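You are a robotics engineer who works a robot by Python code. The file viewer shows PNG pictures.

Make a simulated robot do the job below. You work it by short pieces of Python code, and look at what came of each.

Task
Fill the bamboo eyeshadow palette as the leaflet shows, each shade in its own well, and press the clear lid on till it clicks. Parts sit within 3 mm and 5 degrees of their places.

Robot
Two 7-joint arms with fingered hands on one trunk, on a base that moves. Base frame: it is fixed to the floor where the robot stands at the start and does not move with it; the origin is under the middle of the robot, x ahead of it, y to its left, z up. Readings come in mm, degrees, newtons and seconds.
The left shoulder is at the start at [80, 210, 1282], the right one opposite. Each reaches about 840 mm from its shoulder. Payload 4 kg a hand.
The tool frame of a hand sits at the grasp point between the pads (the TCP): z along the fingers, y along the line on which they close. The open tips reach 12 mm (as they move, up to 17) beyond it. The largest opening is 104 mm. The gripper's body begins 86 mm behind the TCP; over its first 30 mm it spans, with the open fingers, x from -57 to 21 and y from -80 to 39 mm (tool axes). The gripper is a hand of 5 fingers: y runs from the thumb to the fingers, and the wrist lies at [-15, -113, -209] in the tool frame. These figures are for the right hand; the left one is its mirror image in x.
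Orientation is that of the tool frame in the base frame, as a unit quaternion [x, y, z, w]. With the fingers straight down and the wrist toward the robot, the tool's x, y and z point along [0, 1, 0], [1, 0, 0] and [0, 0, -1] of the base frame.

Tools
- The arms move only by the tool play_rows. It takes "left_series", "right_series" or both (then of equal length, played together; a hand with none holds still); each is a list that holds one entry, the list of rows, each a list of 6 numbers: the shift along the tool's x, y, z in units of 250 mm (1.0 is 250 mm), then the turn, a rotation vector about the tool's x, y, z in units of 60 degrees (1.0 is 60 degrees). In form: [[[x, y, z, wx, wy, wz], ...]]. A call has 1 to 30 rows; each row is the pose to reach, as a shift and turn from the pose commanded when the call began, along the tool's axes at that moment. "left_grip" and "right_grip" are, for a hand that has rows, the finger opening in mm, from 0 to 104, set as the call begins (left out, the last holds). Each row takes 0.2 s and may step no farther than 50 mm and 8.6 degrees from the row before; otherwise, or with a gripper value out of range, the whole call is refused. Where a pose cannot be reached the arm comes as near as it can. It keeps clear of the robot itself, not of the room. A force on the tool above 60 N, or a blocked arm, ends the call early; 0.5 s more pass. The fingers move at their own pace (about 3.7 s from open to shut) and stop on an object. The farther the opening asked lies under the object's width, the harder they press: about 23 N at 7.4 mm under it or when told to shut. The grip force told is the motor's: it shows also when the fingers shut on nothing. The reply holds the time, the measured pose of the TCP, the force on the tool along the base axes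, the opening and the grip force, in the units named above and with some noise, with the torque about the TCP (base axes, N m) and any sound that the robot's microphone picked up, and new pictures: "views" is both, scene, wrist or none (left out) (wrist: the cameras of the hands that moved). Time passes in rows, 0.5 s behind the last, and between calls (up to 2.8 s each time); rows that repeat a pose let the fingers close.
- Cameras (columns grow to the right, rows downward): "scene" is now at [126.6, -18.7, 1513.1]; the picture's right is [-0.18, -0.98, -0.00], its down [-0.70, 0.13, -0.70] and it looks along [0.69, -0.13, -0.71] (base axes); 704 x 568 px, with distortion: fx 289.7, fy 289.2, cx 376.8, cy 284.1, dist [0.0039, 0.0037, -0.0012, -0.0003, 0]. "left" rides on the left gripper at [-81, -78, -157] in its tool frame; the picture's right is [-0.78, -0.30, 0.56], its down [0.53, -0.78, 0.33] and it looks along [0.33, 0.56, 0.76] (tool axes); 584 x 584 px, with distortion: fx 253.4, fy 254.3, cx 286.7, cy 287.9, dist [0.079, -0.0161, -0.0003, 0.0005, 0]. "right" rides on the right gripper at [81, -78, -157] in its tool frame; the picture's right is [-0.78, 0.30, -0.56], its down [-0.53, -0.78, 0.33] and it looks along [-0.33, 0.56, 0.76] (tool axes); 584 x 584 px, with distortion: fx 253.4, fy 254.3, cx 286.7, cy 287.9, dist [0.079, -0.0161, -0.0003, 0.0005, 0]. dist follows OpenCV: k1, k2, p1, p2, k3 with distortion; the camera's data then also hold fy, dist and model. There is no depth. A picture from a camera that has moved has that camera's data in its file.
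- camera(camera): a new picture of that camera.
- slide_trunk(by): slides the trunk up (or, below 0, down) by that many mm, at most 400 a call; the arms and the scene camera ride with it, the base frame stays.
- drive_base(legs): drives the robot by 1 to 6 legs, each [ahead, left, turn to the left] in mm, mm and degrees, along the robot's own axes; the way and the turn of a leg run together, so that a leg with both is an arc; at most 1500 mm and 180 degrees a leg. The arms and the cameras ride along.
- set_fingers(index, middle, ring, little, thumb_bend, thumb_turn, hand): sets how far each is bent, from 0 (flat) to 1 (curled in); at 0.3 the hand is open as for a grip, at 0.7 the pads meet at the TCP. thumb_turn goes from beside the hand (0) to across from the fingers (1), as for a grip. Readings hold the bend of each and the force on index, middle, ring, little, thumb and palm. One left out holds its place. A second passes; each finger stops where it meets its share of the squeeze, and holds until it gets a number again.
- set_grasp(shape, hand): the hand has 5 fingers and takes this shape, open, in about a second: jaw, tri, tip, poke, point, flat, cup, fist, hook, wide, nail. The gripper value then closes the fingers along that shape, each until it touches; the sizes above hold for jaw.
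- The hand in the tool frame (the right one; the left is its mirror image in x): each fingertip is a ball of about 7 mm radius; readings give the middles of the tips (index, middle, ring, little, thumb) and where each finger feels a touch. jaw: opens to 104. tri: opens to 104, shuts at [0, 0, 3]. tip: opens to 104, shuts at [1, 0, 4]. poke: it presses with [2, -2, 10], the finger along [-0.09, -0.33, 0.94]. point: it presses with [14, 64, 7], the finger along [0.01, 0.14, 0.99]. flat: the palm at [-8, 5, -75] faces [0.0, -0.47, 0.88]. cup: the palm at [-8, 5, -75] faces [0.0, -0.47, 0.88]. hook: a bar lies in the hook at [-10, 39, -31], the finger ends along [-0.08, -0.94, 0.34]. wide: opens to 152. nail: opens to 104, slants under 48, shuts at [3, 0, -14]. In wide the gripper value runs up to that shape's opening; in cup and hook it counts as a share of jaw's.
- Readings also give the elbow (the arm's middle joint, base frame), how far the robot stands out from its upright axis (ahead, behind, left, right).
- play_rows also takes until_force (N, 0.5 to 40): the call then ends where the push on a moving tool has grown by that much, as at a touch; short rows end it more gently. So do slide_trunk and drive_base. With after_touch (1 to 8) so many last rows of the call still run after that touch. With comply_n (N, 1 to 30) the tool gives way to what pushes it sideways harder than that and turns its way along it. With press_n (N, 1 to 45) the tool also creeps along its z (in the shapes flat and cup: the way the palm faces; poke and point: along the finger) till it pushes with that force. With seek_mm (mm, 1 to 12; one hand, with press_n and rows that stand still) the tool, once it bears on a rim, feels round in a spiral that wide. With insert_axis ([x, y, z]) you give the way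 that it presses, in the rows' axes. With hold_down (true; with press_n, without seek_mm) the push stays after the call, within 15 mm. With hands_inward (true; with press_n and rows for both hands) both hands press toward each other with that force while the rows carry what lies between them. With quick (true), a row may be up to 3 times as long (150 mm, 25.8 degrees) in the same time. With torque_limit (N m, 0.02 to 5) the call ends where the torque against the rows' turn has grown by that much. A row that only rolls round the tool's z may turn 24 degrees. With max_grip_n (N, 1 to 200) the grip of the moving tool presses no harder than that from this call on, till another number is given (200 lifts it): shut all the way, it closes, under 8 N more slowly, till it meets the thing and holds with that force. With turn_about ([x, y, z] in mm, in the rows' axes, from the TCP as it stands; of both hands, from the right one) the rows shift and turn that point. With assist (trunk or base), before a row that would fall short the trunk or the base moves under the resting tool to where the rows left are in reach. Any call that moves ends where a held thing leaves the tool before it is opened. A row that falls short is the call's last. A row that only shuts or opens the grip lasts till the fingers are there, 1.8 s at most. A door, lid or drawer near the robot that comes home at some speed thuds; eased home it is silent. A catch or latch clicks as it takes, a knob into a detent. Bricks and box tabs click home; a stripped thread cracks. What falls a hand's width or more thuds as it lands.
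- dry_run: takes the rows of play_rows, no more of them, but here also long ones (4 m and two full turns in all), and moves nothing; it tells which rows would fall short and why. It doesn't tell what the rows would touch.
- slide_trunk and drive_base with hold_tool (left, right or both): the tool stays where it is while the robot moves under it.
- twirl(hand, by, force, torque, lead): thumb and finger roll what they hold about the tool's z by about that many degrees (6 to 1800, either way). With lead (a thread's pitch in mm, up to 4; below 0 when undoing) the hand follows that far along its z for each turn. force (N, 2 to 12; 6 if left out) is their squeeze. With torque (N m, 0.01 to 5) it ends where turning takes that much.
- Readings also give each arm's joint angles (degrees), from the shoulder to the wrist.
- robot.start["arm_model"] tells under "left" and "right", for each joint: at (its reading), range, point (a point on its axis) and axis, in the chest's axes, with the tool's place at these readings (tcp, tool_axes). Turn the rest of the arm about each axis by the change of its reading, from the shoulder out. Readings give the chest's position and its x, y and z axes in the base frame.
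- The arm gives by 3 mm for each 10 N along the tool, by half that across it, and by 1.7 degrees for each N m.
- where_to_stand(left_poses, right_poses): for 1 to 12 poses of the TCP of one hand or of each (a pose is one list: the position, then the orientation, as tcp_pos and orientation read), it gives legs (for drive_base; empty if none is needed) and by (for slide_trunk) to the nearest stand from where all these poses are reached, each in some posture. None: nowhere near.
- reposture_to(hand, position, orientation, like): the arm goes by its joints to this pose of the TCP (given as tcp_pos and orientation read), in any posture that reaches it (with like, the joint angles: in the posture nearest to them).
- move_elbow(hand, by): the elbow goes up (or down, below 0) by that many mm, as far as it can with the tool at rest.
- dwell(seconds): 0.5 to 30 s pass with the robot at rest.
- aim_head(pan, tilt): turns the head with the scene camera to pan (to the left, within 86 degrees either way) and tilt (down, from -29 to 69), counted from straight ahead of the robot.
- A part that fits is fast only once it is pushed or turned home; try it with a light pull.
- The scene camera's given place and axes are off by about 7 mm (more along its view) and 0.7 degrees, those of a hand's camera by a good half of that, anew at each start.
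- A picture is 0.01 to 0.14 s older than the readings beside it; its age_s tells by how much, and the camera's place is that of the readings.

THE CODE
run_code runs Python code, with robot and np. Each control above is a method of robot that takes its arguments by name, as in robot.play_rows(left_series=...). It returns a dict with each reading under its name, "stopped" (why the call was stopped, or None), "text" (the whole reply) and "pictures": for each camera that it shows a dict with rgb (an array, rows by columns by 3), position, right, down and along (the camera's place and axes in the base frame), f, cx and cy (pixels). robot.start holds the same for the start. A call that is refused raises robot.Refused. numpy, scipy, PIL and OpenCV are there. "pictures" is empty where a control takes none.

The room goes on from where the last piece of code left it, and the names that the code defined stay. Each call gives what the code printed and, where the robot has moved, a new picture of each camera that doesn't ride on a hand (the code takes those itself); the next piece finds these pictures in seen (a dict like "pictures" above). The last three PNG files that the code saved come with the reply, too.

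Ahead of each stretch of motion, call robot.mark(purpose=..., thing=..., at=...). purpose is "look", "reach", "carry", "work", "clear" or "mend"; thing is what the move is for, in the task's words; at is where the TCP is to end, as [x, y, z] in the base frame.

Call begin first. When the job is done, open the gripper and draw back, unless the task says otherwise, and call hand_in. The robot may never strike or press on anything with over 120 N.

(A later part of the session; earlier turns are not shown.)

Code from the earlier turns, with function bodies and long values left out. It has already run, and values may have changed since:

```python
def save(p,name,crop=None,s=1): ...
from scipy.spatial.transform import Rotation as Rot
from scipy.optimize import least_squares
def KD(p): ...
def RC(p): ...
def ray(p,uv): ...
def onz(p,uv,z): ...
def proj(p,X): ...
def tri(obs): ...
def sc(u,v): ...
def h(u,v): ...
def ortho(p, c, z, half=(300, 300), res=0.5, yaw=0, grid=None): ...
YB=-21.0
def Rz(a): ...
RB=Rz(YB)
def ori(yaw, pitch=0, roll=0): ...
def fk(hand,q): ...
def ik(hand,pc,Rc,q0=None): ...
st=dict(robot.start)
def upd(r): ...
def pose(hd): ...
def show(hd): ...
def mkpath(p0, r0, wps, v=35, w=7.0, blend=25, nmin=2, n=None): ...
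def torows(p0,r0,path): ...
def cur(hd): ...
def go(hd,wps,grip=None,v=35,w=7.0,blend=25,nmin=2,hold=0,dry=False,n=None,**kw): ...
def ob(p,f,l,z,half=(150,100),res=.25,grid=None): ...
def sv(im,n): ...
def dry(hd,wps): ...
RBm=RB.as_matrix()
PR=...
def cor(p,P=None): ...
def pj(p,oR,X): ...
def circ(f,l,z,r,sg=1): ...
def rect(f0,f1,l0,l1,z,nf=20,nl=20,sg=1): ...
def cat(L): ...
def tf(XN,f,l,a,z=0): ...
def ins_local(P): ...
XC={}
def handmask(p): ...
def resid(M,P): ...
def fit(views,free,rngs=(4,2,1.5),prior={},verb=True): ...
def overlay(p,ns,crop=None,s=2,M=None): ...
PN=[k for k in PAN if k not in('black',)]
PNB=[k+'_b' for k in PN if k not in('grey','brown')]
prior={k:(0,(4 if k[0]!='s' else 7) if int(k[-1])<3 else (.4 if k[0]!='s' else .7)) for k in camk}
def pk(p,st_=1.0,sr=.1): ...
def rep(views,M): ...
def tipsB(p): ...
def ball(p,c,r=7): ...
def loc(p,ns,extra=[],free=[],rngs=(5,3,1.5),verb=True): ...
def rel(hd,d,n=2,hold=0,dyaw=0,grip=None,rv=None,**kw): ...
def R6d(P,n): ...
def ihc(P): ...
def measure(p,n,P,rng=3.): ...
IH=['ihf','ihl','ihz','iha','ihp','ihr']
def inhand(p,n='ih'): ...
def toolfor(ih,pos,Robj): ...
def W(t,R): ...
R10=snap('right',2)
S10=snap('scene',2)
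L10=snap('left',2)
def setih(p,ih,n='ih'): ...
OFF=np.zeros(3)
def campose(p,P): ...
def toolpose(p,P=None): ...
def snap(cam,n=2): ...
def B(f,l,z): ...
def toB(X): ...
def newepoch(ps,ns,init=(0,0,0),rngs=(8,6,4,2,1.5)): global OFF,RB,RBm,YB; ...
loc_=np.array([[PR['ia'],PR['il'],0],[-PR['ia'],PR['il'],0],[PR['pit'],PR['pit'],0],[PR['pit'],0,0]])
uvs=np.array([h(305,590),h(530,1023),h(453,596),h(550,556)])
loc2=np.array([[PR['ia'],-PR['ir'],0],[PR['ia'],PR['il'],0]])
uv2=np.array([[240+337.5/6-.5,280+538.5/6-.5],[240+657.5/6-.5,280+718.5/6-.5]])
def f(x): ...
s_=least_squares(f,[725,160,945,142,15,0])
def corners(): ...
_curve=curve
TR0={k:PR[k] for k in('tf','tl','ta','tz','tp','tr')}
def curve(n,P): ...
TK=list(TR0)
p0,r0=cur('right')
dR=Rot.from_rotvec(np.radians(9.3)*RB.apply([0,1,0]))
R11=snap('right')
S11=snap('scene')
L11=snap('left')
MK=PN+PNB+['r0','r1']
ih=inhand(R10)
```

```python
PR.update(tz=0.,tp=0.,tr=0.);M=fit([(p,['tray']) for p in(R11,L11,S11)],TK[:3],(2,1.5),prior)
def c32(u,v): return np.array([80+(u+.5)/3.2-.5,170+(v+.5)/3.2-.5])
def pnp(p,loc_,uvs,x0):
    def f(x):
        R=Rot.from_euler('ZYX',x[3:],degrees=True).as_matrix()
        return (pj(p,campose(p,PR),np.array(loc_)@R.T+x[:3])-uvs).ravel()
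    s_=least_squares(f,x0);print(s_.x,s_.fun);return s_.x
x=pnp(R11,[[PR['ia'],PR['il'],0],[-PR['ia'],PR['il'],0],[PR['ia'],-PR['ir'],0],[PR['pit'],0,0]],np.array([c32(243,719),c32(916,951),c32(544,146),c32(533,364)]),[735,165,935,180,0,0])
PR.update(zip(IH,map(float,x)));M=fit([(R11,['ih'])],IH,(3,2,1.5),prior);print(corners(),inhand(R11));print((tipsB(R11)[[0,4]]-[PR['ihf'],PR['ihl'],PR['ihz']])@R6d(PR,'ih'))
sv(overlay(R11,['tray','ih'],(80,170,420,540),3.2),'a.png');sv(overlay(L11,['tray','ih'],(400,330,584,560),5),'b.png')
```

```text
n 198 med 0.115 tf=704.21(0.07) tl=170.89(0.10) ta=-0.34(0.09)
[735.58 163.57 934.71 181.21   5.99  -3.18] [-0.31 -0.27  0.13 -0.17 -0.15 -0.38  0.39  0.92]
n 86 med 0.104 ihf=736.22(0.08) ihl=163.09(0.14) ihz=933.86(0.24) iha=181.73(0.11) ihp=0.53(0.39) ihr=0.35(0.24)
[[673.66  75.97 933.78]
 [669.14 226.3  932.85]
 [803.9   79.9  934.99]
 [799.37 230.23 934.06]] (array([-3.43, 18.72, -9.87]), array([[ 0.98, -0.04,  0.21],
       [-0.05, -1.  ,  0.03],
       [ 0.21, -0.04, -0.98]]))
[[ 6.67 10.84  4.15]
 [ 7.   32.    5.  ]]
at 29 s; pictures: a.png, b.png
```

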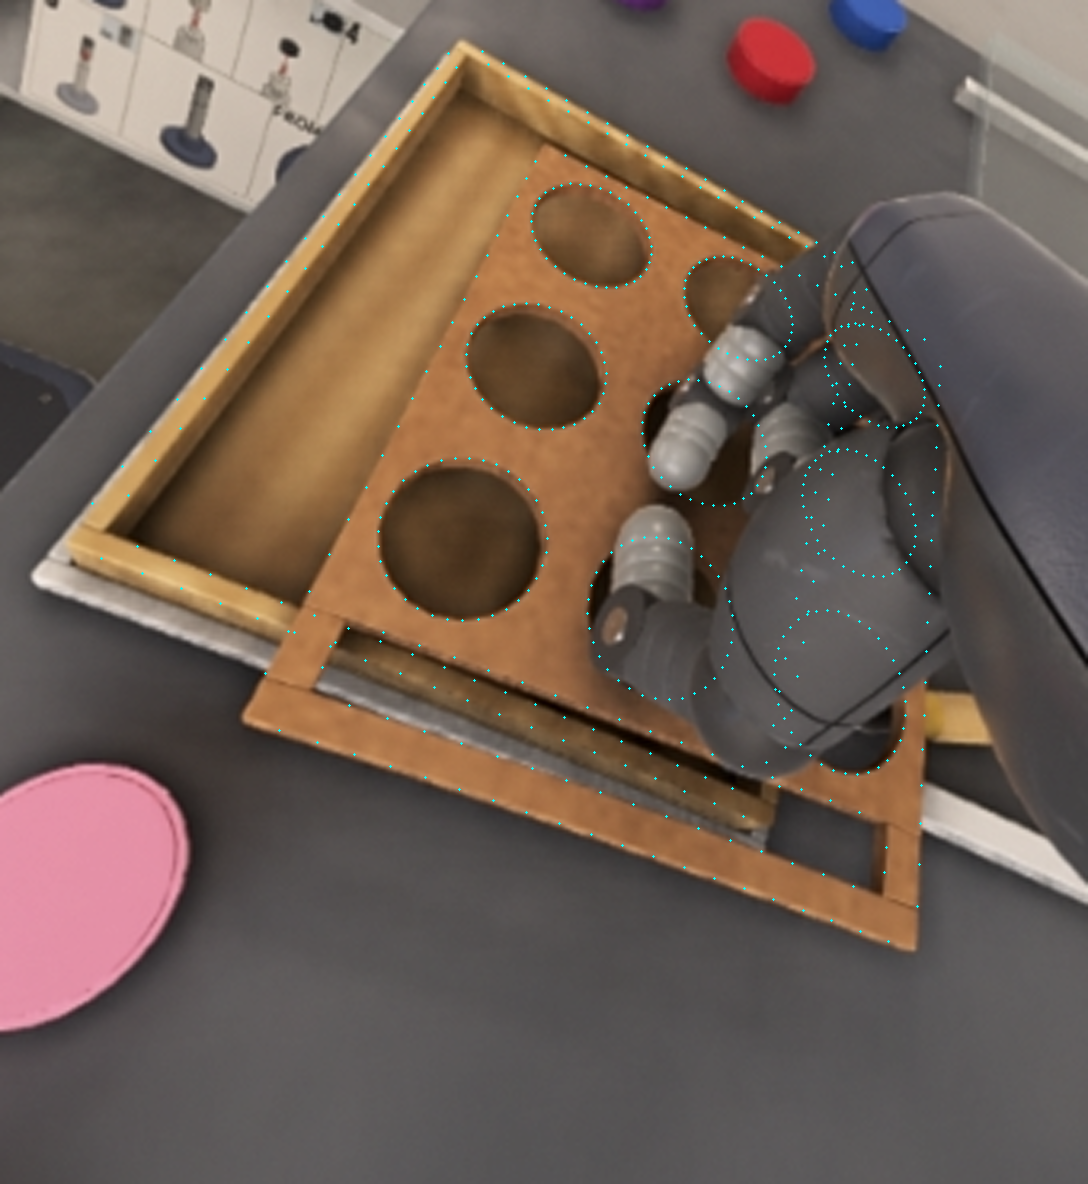

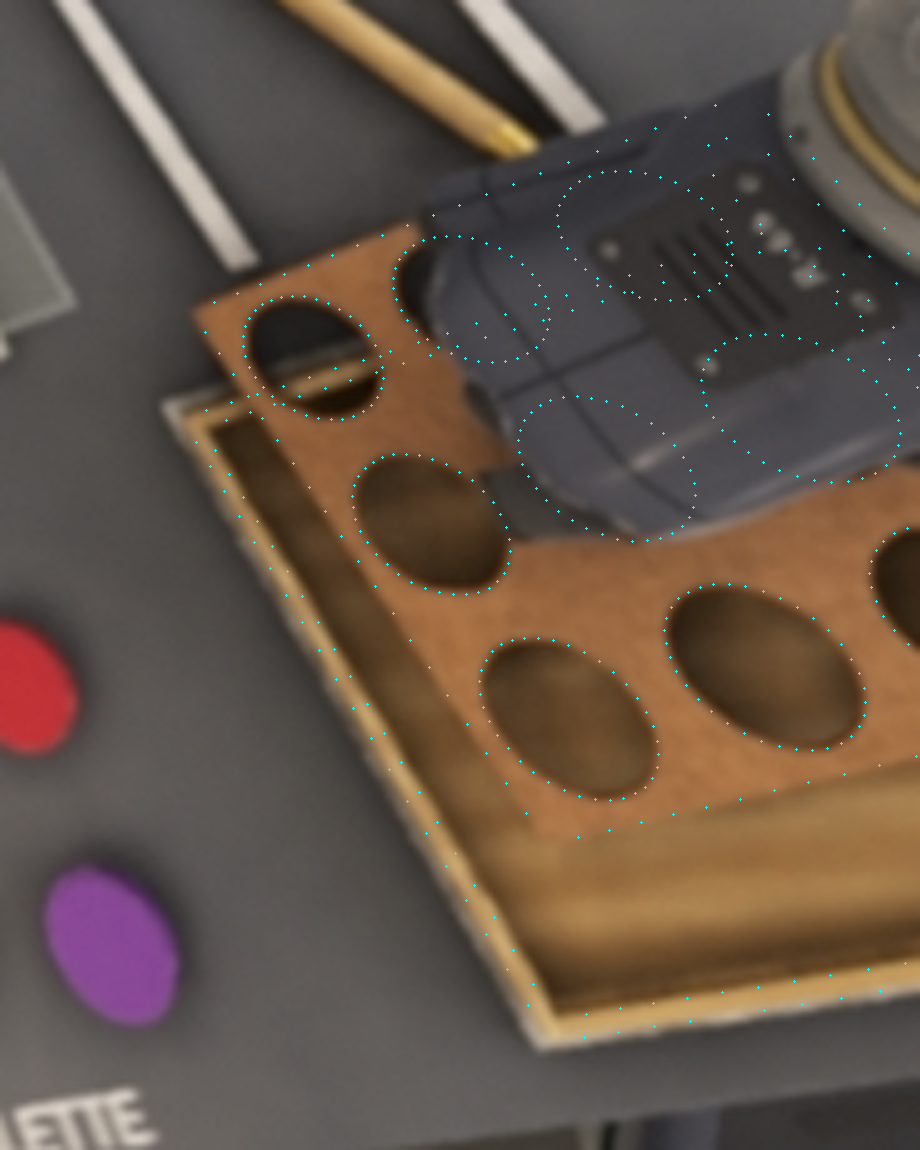

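```python
robot.mark(purpose='carry',thing='palette insert',at=B(698,163,911).tolist())
p0,r0=cur('right')
r=go('right',[(p0+RB.apply([-29.5,17.6,0]),Rz(-2.07)*r0)],v=7)
print(st['right_fingertips'],st.get('right_touch'))
R12=snap('right');loc(R12,MK,['tray'],TK[:3])
ih=inhand(R11);setih(R12,ih);M=fit([(R12,['ih'])],IH,(6,4,2,1.5),prior);print(corners(),inhand(R12))
sv(overlay(R12,['tray','ih'],(80,170,420,540),3.2),'a.png');sv(ob(cor(R12),705,171,931,(100,90),.18),'b.png')
```

```text
right t 30.5 B [699.35 161.12 923.7 ] ypr [87.06 -1.59 12.21] F [-0.5, -0.6, -0.5] w 4.7 gf 6.7 ff [6.3, 0.1, 0.0, 0.0, 6.7, 0.0] stop None
  > right joints allow a turn about the tool's z of: [20.0, -60.0]
[[4.6, 7.7, -13.8], [-9.2, -3.1, -58.0], [-25.3, -4.6, -64.3], [-37.3, -5.6, -70.7], [4.1, -13.9, -15.1]] [[-1.0, 2.0, -8.0], None, None, None, [0.5, -8.6, -5.9]]
n 202 med 0.125 tf=704.24(0.11) tl=171.22(0.18) ta=-0.47(0.11)
tool [700.   161.64 924.69] [87.12 -1.54 11.93] off [ 1.48  0.45 -0.42 -0.01  0.03 -0.01]
n 96 med 0.103 ihf=706.89(0.07) ihl=179.86(0.12) ihz=934.28(0.19) iha=-182.51(0.09) ihp=0.92(0.36) ihr=0.73(0.26)
[[638.06  97.61 934.32]
 [644.68 247.86 932.41]
 [768.22  91.91 936.41]
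 [774.84 242.15 934.5 ]] (array([ -3.95,  18.79, -10.12]), array([[ 0.97,  0.  ,  0.22],
       [-0.01, -1.  ,  0.04],
       [ 0.22, -0.04, -0.97]]))
at 31 s; pictures: scene, a.png, b.png
```

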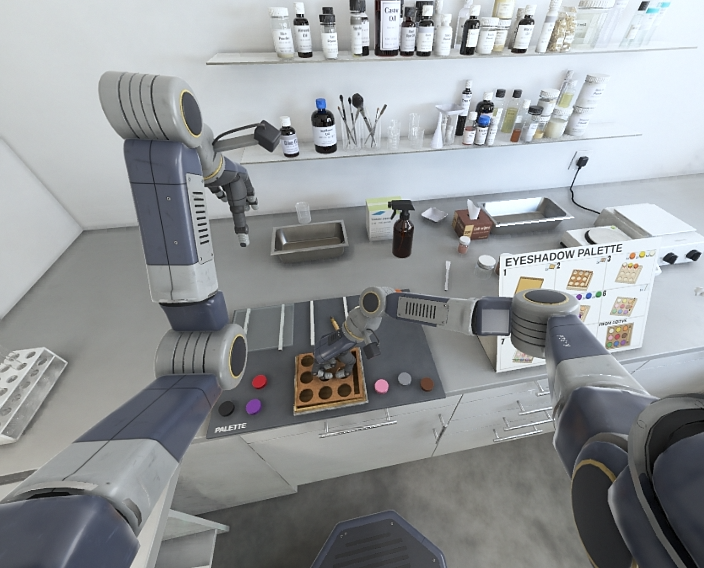

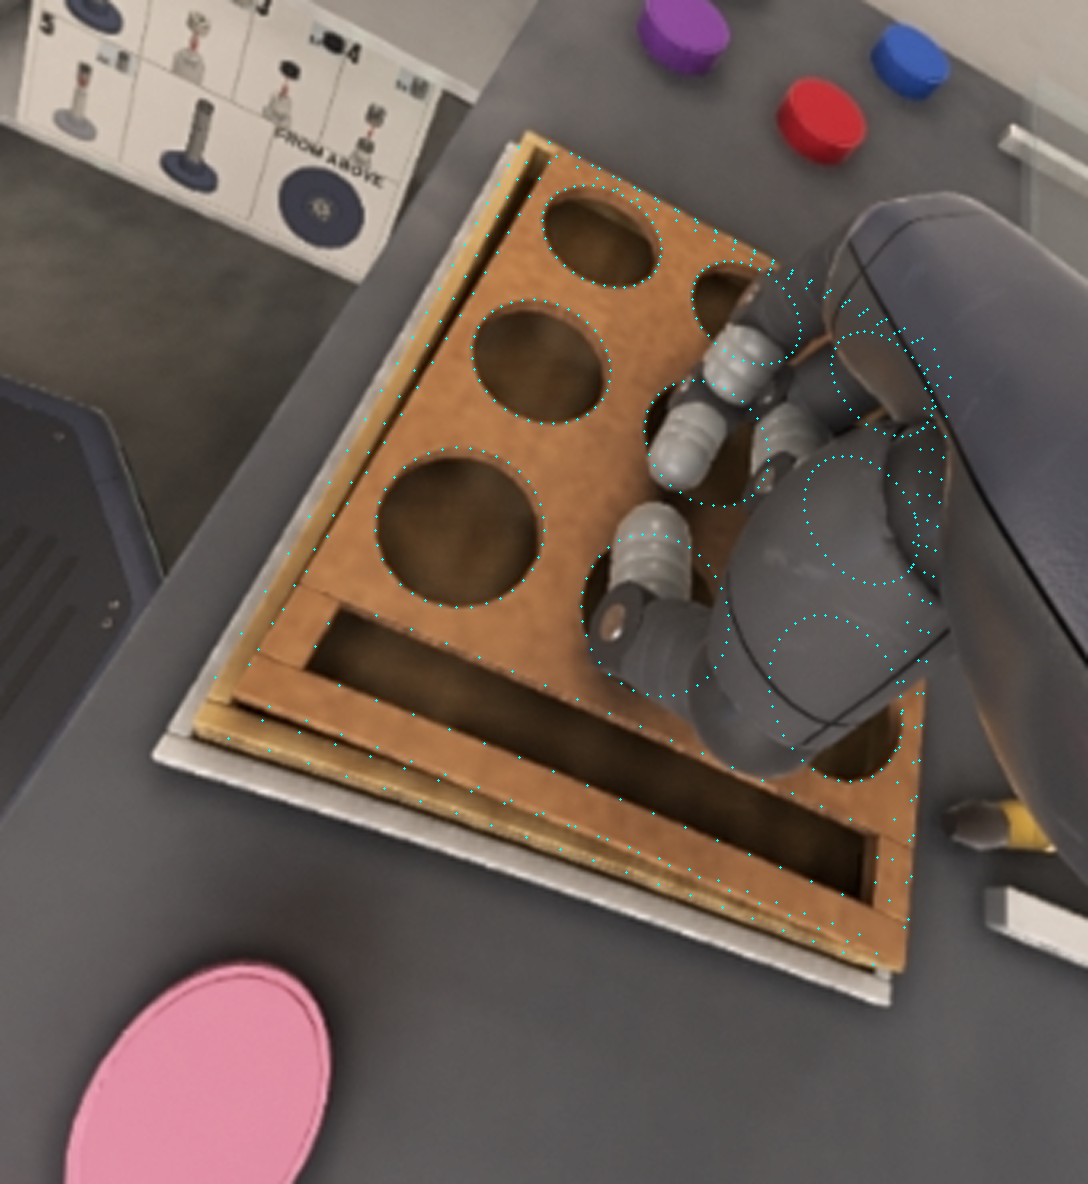

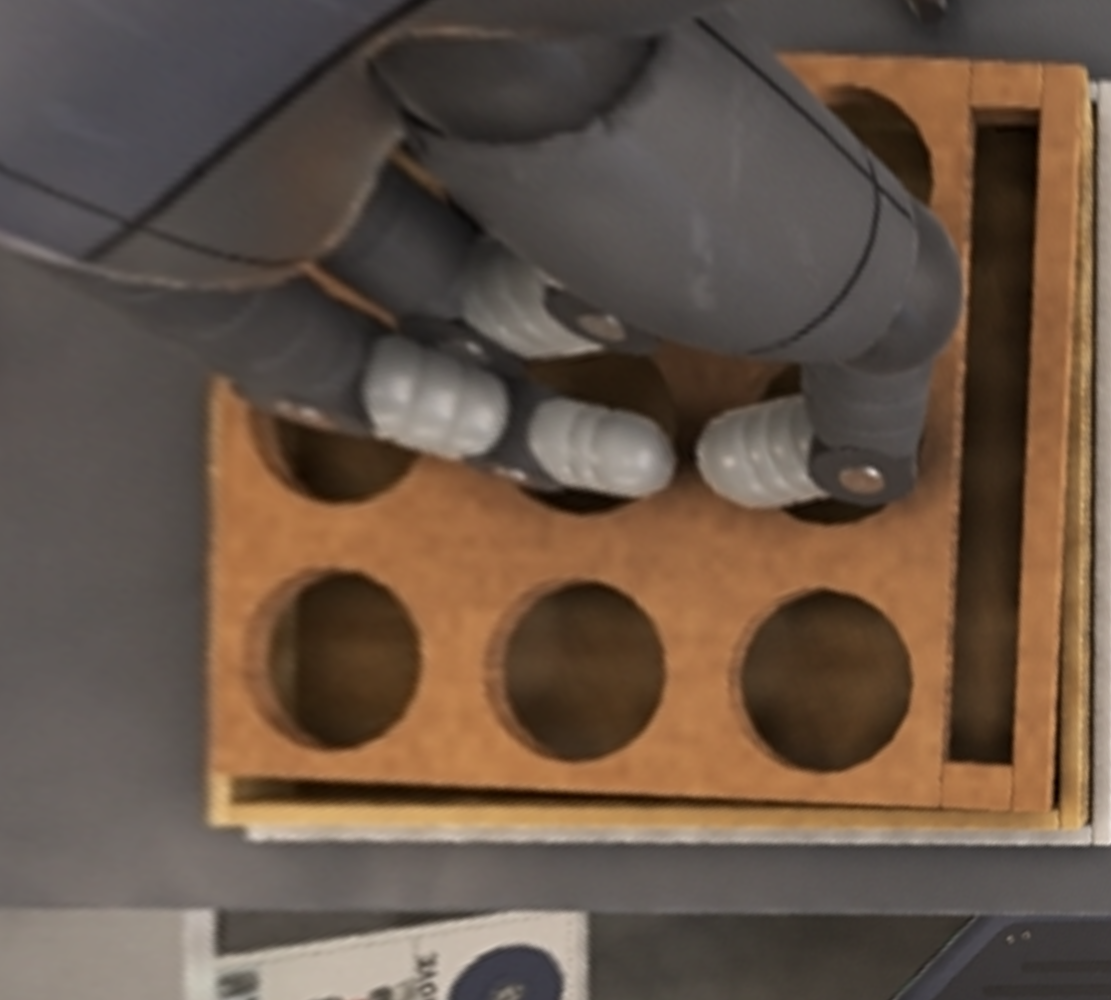

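```python
p0,r0=cur('right')
r=go('right',[(p0+RB.apply([-1.95,.9,0]),Rz(2.05)*r0),(p0+RB.apply([-1.95,.9,-2]),Rz(2.05)*r0)],v=2,blend=0.1,n=3)
print(st['right_fingertips'],st.get('right_touch'))
def chk_ins(prev):
    p=snap('right');loc(p,MK,['tray'],TK[:3])
    ih=inhand(prev);setih(p,ih);M=fit([(p,['ih'])],IH,(6,4,2,1.5),prior);print(corners(),inhand(p))
    sv(overlay(p,['tray','ih'],(80,170,420,540),3.2),'a.png');sv(ob(cor(p),705,171,929,(100,90),.18),'b.png');return p
R13=chk_ins(R12)
```

```text
right t 31.4 B [696.91 162.42 921.3 ] ypr [89.04 -1.67 12.28] F [0.5, -0.1, 0.5] w 4.6 gf 6.4 ff [6.2, 0.0, 0.0, 0.0, 6.3, 0.0] stop None
  > right joints allow a turn about the tool's z of: [20.0, -60.0]
[[4.6, 7.7, -13.8], [-9.2, -3.1, -58.0], [-25.3, -4.6, -64.3], [-37.3, -5.6, -70.7], [4.5, -14.2, -14.1]] [[0.4, 2.0, -7.5], None, None, None, [-0.1, -8.8, -7.7]]
n 214 med 0.127 tf=704.01(0.11) tl=171.10(0.12) ta=-0.54(0.08)
tool [698.56 163.33 922.72] [89.02 -1.68 12.14] off [ 0.42  1.74 -0.41 -0.    0.04  0.02]
n 97 med 0.103 ihf=704.99(0.07) ihl=181.65(0.12) ihz=932.76(0.19) iha=179.22(0.10) ihp=1.46(0.35) ihr=-0.22(0.25)
[[638.72  97.35 930.77]
 [640.74 247.74 931.36]
 [768.97  95.59 934.08]
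 [770.99 245.97 934.67]] (array([ -3.98,  18.72, -10.57]), array([[ 0.97,  0.  ,  0.24],
       [-0.  , -1.  ,  0.03],
       [ 0.23, -0.03, -0.97]]))
at 31 s; pictures: scene, a.png, b.png
```

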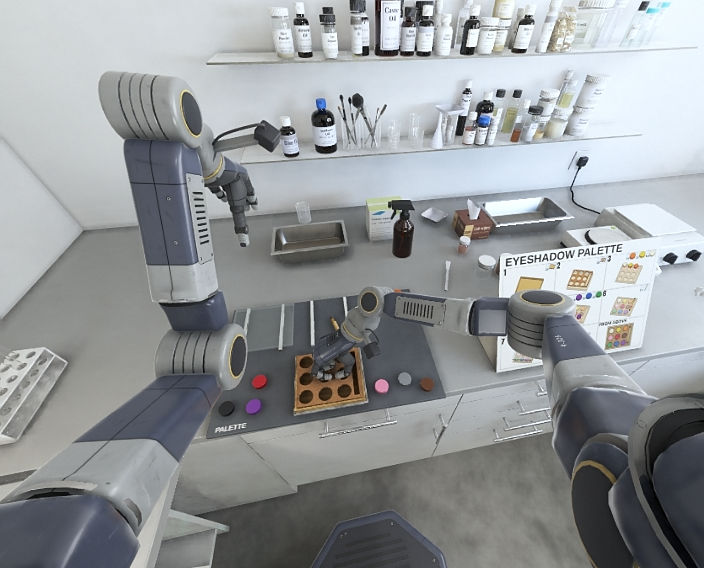

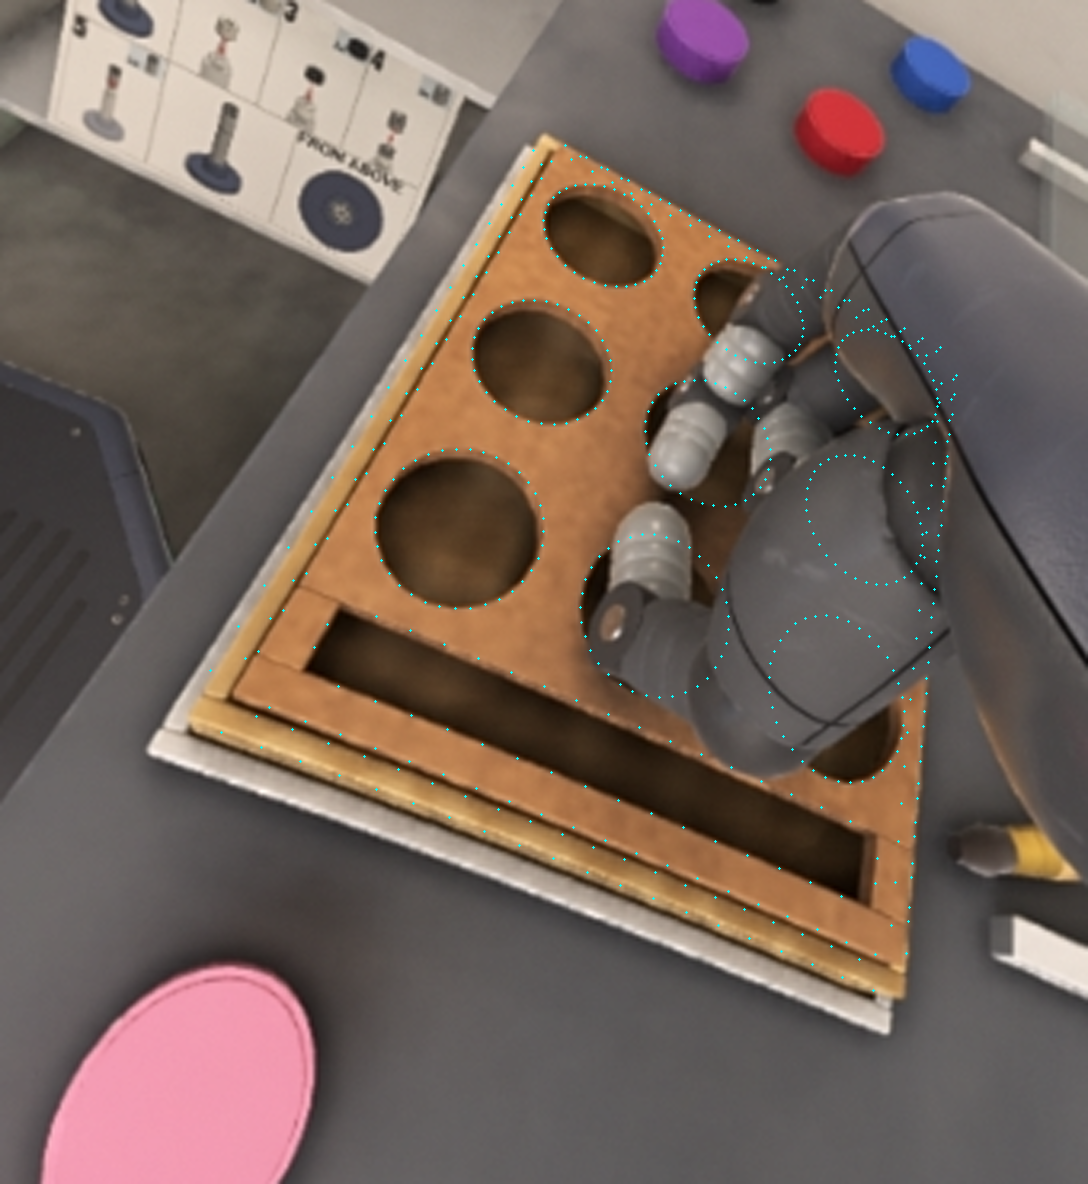

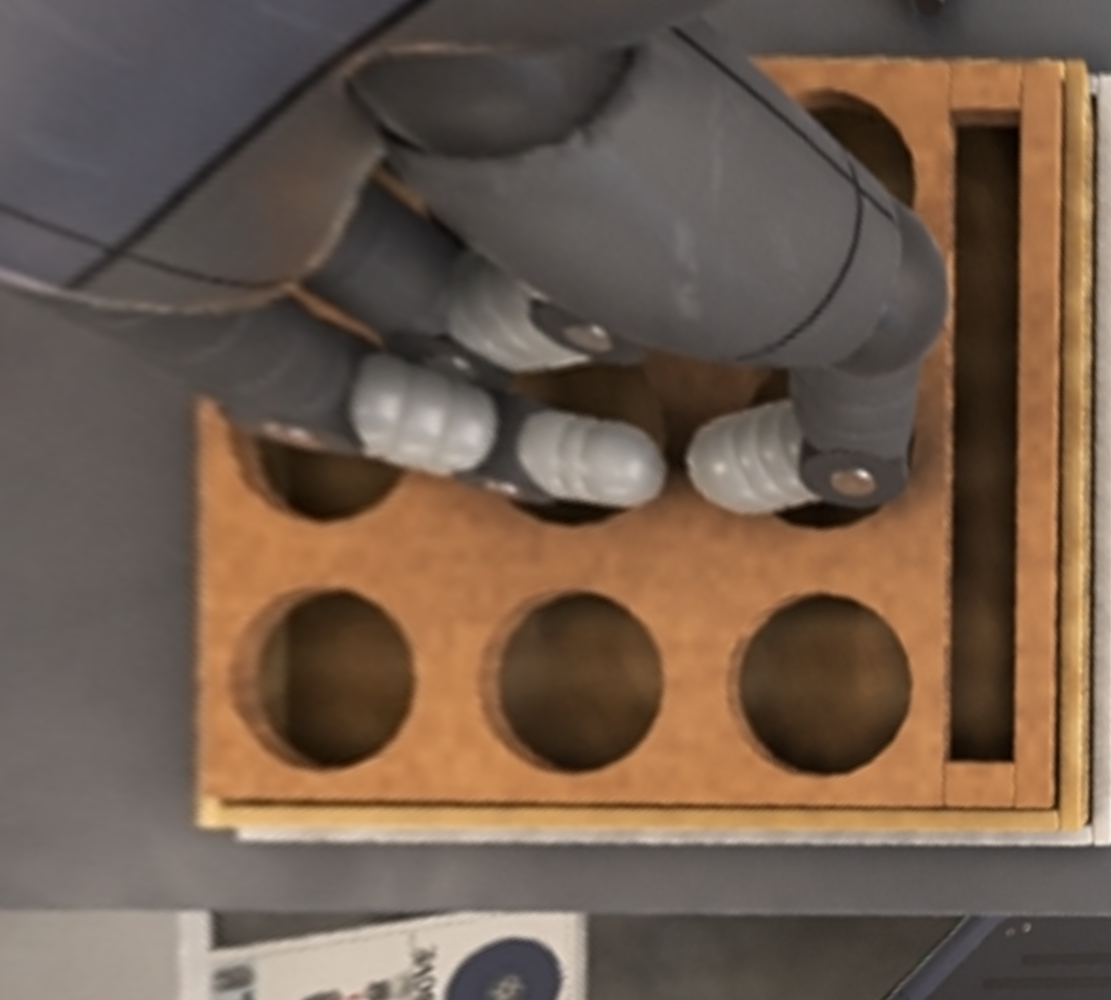

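```python
p0,r0=cur('right')
r=go('right',[(p0+RB.apply([-1.,-.5,0]),Rz(.2)*r0),(p0+RB.apply([-1.,-.5,-6]),Rz(.2)*r0)],v=2,blend=0.1)
print(st['right_fingertips'],st.get('right_touch'))
R14=chk_ins(R13)
```

```text
right t 33.0 B [697.84 163.32 915.3 ] ypr [89.07 -1.58 12.13] F [-1.0, 0.6, -0.3] w 4.6 gf 5.7 ff [6.1, 0.0, 0.1, 0.0, 6.1, 0.0] stop None
  > right joints allow a turn about the tool's z of: [20.0, -60.0]
[[4.6, 7.7, -13.8], [-9.2, -3.1, -58.0], [-25.3, -4.6, -64.3], [-37.3, -5.6, -70.7], [4.2, -14.2, -15.1]] [[-0.7, 1.3, -7.9], None, None, None, [0.4, -7.6, -6.6]]
n 217 med 0.133 tf=704.41(0.10) tl=171.06(0.13) ta=-0.47(0.08)
tool [698.33 162.6  916.76] [89.   -1.48 12.09] off [0.58 0.21 0.67 0.01 0.07 0.04]
n 88 med 0.153 ihf=704.83(0.09) ihl=181.04(0.17) ihz=928.08(0.23) iha=179.27(0.12) ihp=4.63(0.47) ihr=1.55(0.38)
[[638.63  96.71 925.11]
 [640.87 247.04 921.06]
 [768.49  95.06 935.63]
 [770.73 245.39 931.57]] (array([ -3.77,  18.83, -11.89]), array([[ 0.96,  0.01,  0.29],
       [-0.01, -1.  ,  0.05],
       [ 0.29, -0.05, -0.96]]))
at 33 s; pictures: scene, a.png, b.png
```

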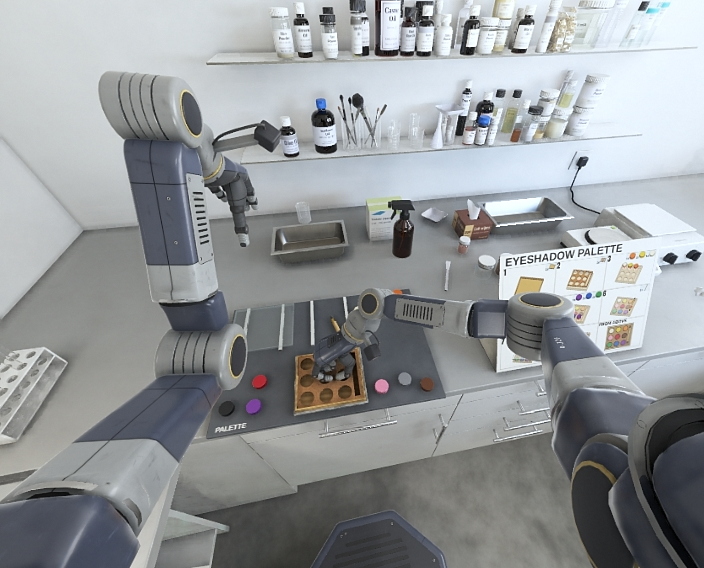

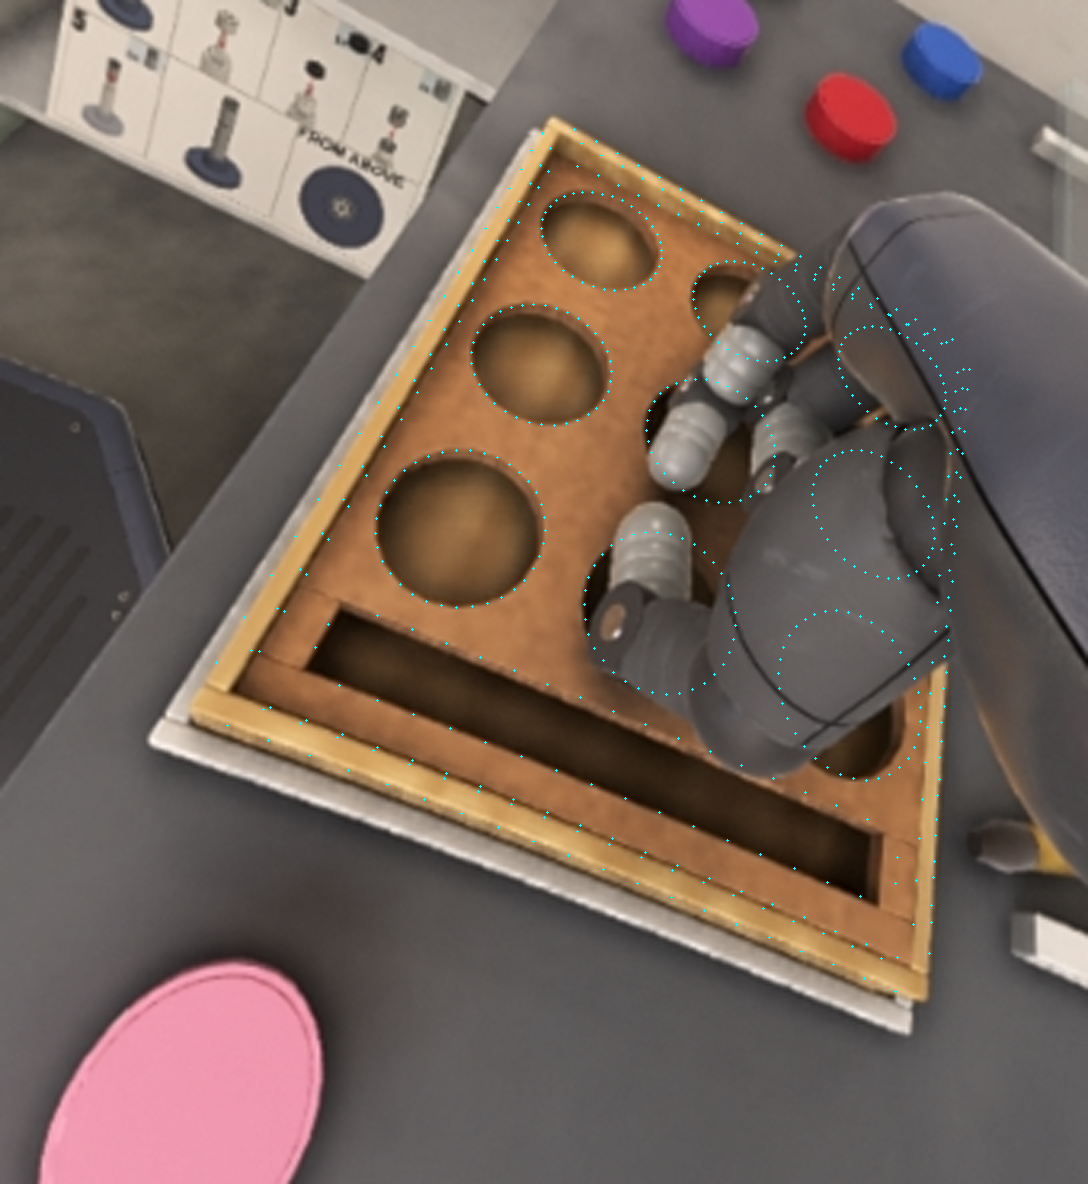

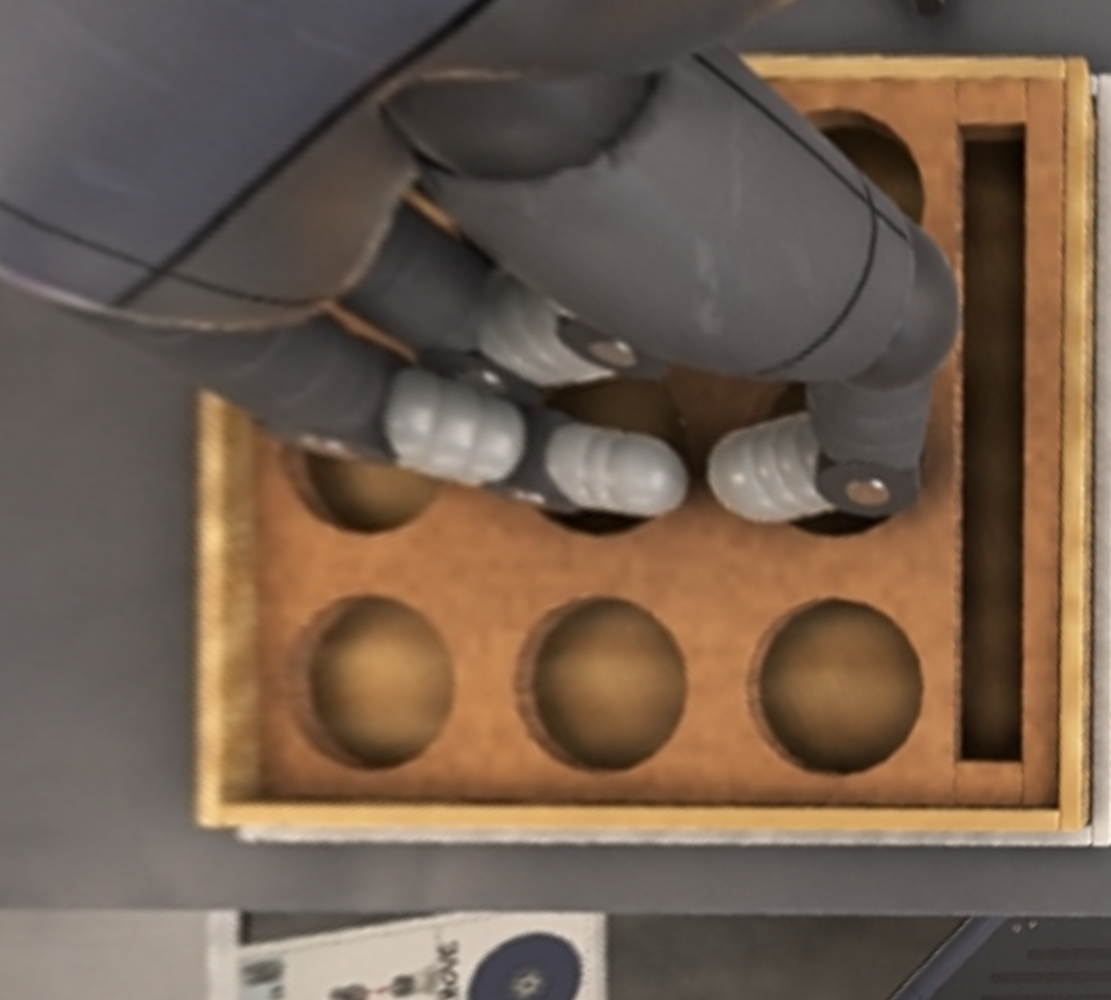

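```python
r=rel('right',(0,0,-9),5,until_force=2)
print(st['right_fingertips'],st.get('right_touch'))
R15=snap('right');loc(R15,MK,['tray'],TK[:3]);L15=snap('left');loc(L15,MK)
def holes_local(P): return cat([circ(i*P['pit'],j*P['pit'],0,P['rh'],-1) for i in(-1,0,1) for j in(-1,0,1)]+[rect(-P['sa'],P['sa'],P['s0'],P['s1'],0,16,2,-1)])
def ihc(P):
    X,N=holes_local(P);R=R6d(P,'ih');return X@R.T+[P['ihf'],P['ihl'],P['ihz']],N@R.T
XC['ih']=ihc
setih(R15,inhand(R13));M=fit([(R15,['ih'])],IH,(6,4,2,1.5),prior);print(corners())
sv(overlay(R15,['tray','ih'],(80,170,420,540),3.2),'a.png');sv(overlay(L15,['tray','ih'],(400,330,584,560),5),'b.png')
```

```text
right t 34.0 B [695.96 162.91 915.2 ] ypr [89.04 -1.67 12.28] F [-0.5, -0.3, 0.0] w 4.6 gf 6.4 ff [6.0, 0.0, 0.0, 0.0, 6.6, 0.1] stop stopped in row 2 (right hand): the force on the tool changed by as much as was asked; the commanded pose now lies on the row's line, as far along as the tool got
  tips [4.6, 7.7, -13.8] [4.2, -14.2, -15.1] M [0.0, 0.0, 0.0]
  > right_touch: [[0.1, 2.2, -7.6], -, -, -, [-0.5, -9.5, -6.2]]
  > stopped in row 2 (right hand): the force on the tool changed by as much as was asked; the commanded pose now lies on the row's line, as far along as the tool got
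[[4.6, 7.7, -13.8], [-9.2, -3.1, -58.0], [-25.3, -4.6, -64.3], [-37.3, -5.6, -70.7], [4.2, -14.2, -15.1]] [[0.1, 2.2, -7.6], None, None, None, [-0.5, -9.5, -6.2]]
n 213 med 0.138 tf=704.28(0.10) tl=171.54(0.12) ta=-0.36(0.08)
tool [697.67 163.68 916.11] [89.01 -1.62 12.08] off [ 0.47  0.79  0.22 -0.06  0.02  0.01]
n 227 med 0.151 
tool [ 846.22  270.57 1283.55] [0.92 0.22 0.11] off [-0.   -0.51  0.29 -0.02 -0.   -0.02]
n 61 med 0.087 ihf=704.03(0.13) ihl=182.24(0.30) ihz=925.05(1.15) iha=179.63(0.17) ihp=0.19(1.16) ihr=0.43(0.57)
[[638.34  97.47 925.48]
 [639.3  247.86 924.35]
 [768.64  96.64 925.9 ]
 [769.6  247.03 924.77]]
at 34 s; pictures: scene, a.png, b.png
```

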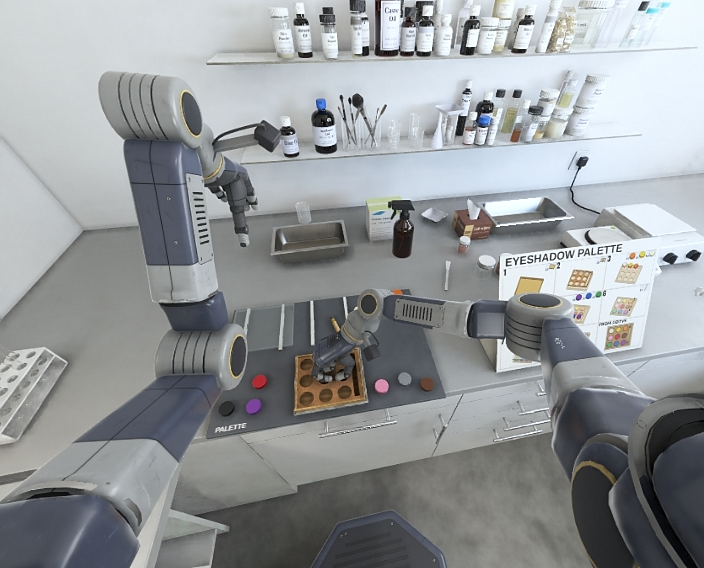

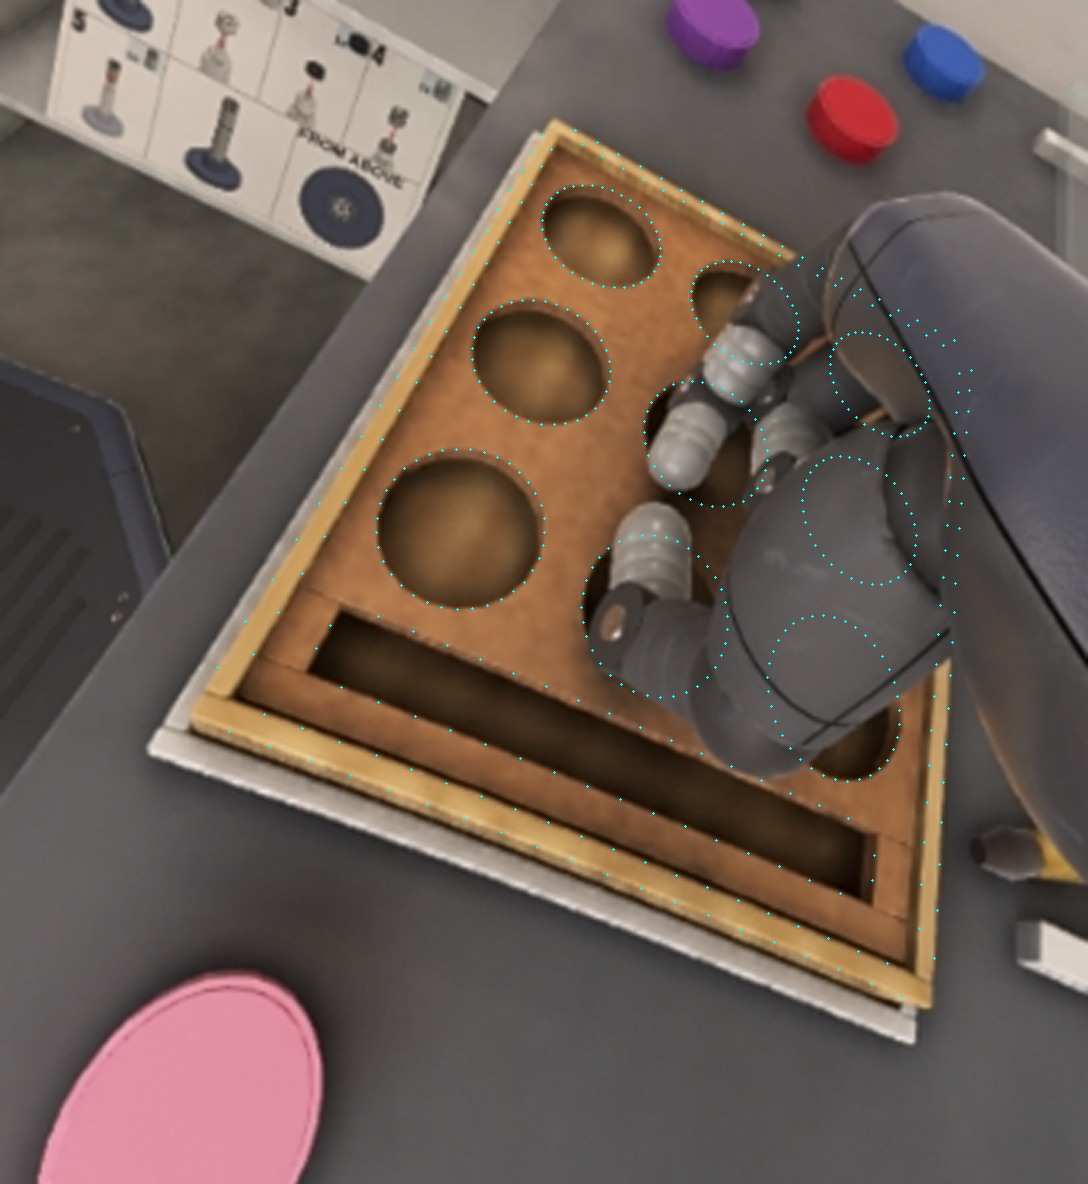

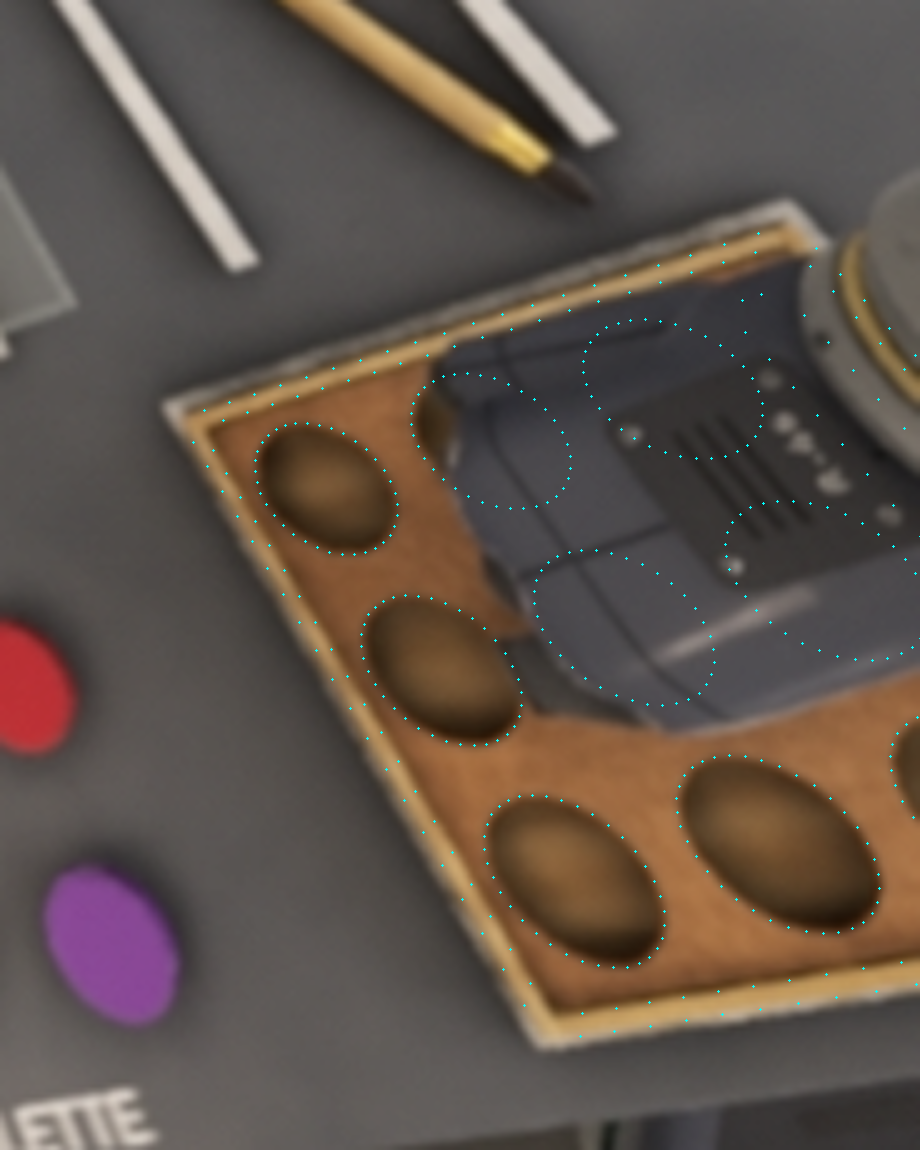

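```python
r=rel('right',(.2,-.6,-7),4,until_force=3.5)
print(st['right_fingertips'],st.get('right_touch'))
R16=snap('right');loc(R16,MK,['tray'],TK[:3])
setih(R16,inhand(R15));M=fit([(R16,['ih'])],IH,(6,4,2,1.5),prior);print(corners())
sv(overlay(R16,['tray','ih'],(80,170,420,540),3.2),'a.png')
```

```text
right t 34.9 B [695.8  163.05 914.9 ] ypr [89.07 -1.58 12.13] F [0.1, -2.2, 0.5] w 4.6 gf 6.3 ff [5.9, 0.0, 0.0, 0.1, 7.2, 0.1] stop stopped in row 2 (right hand): the force on the tool changed by as much as was asked; the commanded pose now lies on the row's line, as far along as the tool got
  tips [3.2, 6.5, -12.8] [4.2, -12.8, -14.3] M [0.02, 0.01, 0.03]
  > right_touch: [[0.3, 1.8, -8.8], -, -, -, [0.4, -9.3, -7.3]]
  > stopped in row 2 (right hand): the force on the tool changed by as much as was asked; the commanded pose now lies on the row's line, as far along as the tool got
[[3.2, 6.5, -12.8], [-9.2, -3.1, -58.0], [-25.3, -4.6, -64.3], [-37.3, -5.6, -70.7], [4.2, -12.8, -14.3]] [[0.3, 1.8, -8.8], None, None, None, [0.4, -9.3, -7.3]]
n 212 med 0.141 tf=704.29(0.10) tl=171.56(0.13) ta=-0.37(0.08)
tool [697.56 163.9  915.82] [89.02 -1.58 12.05] off [ 0.39  0.83  0.25 -0.06  0.02  0.  ]
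n 60 med 0.065 ihf=704.08(0.13) ihl=182.15(0.32) ihz=925.25(1.27) iha=179.62(0.18) ihp=0.53(1.28) ihr=-0.23(0.60)
[[638.38  97.39 924.3 ]
 [639.36 247.79 924.91]
 [768.67  96.54 925.51]
 [769.65 246.93 926.12]]
at 35 s; pictures: scene, a.png
```

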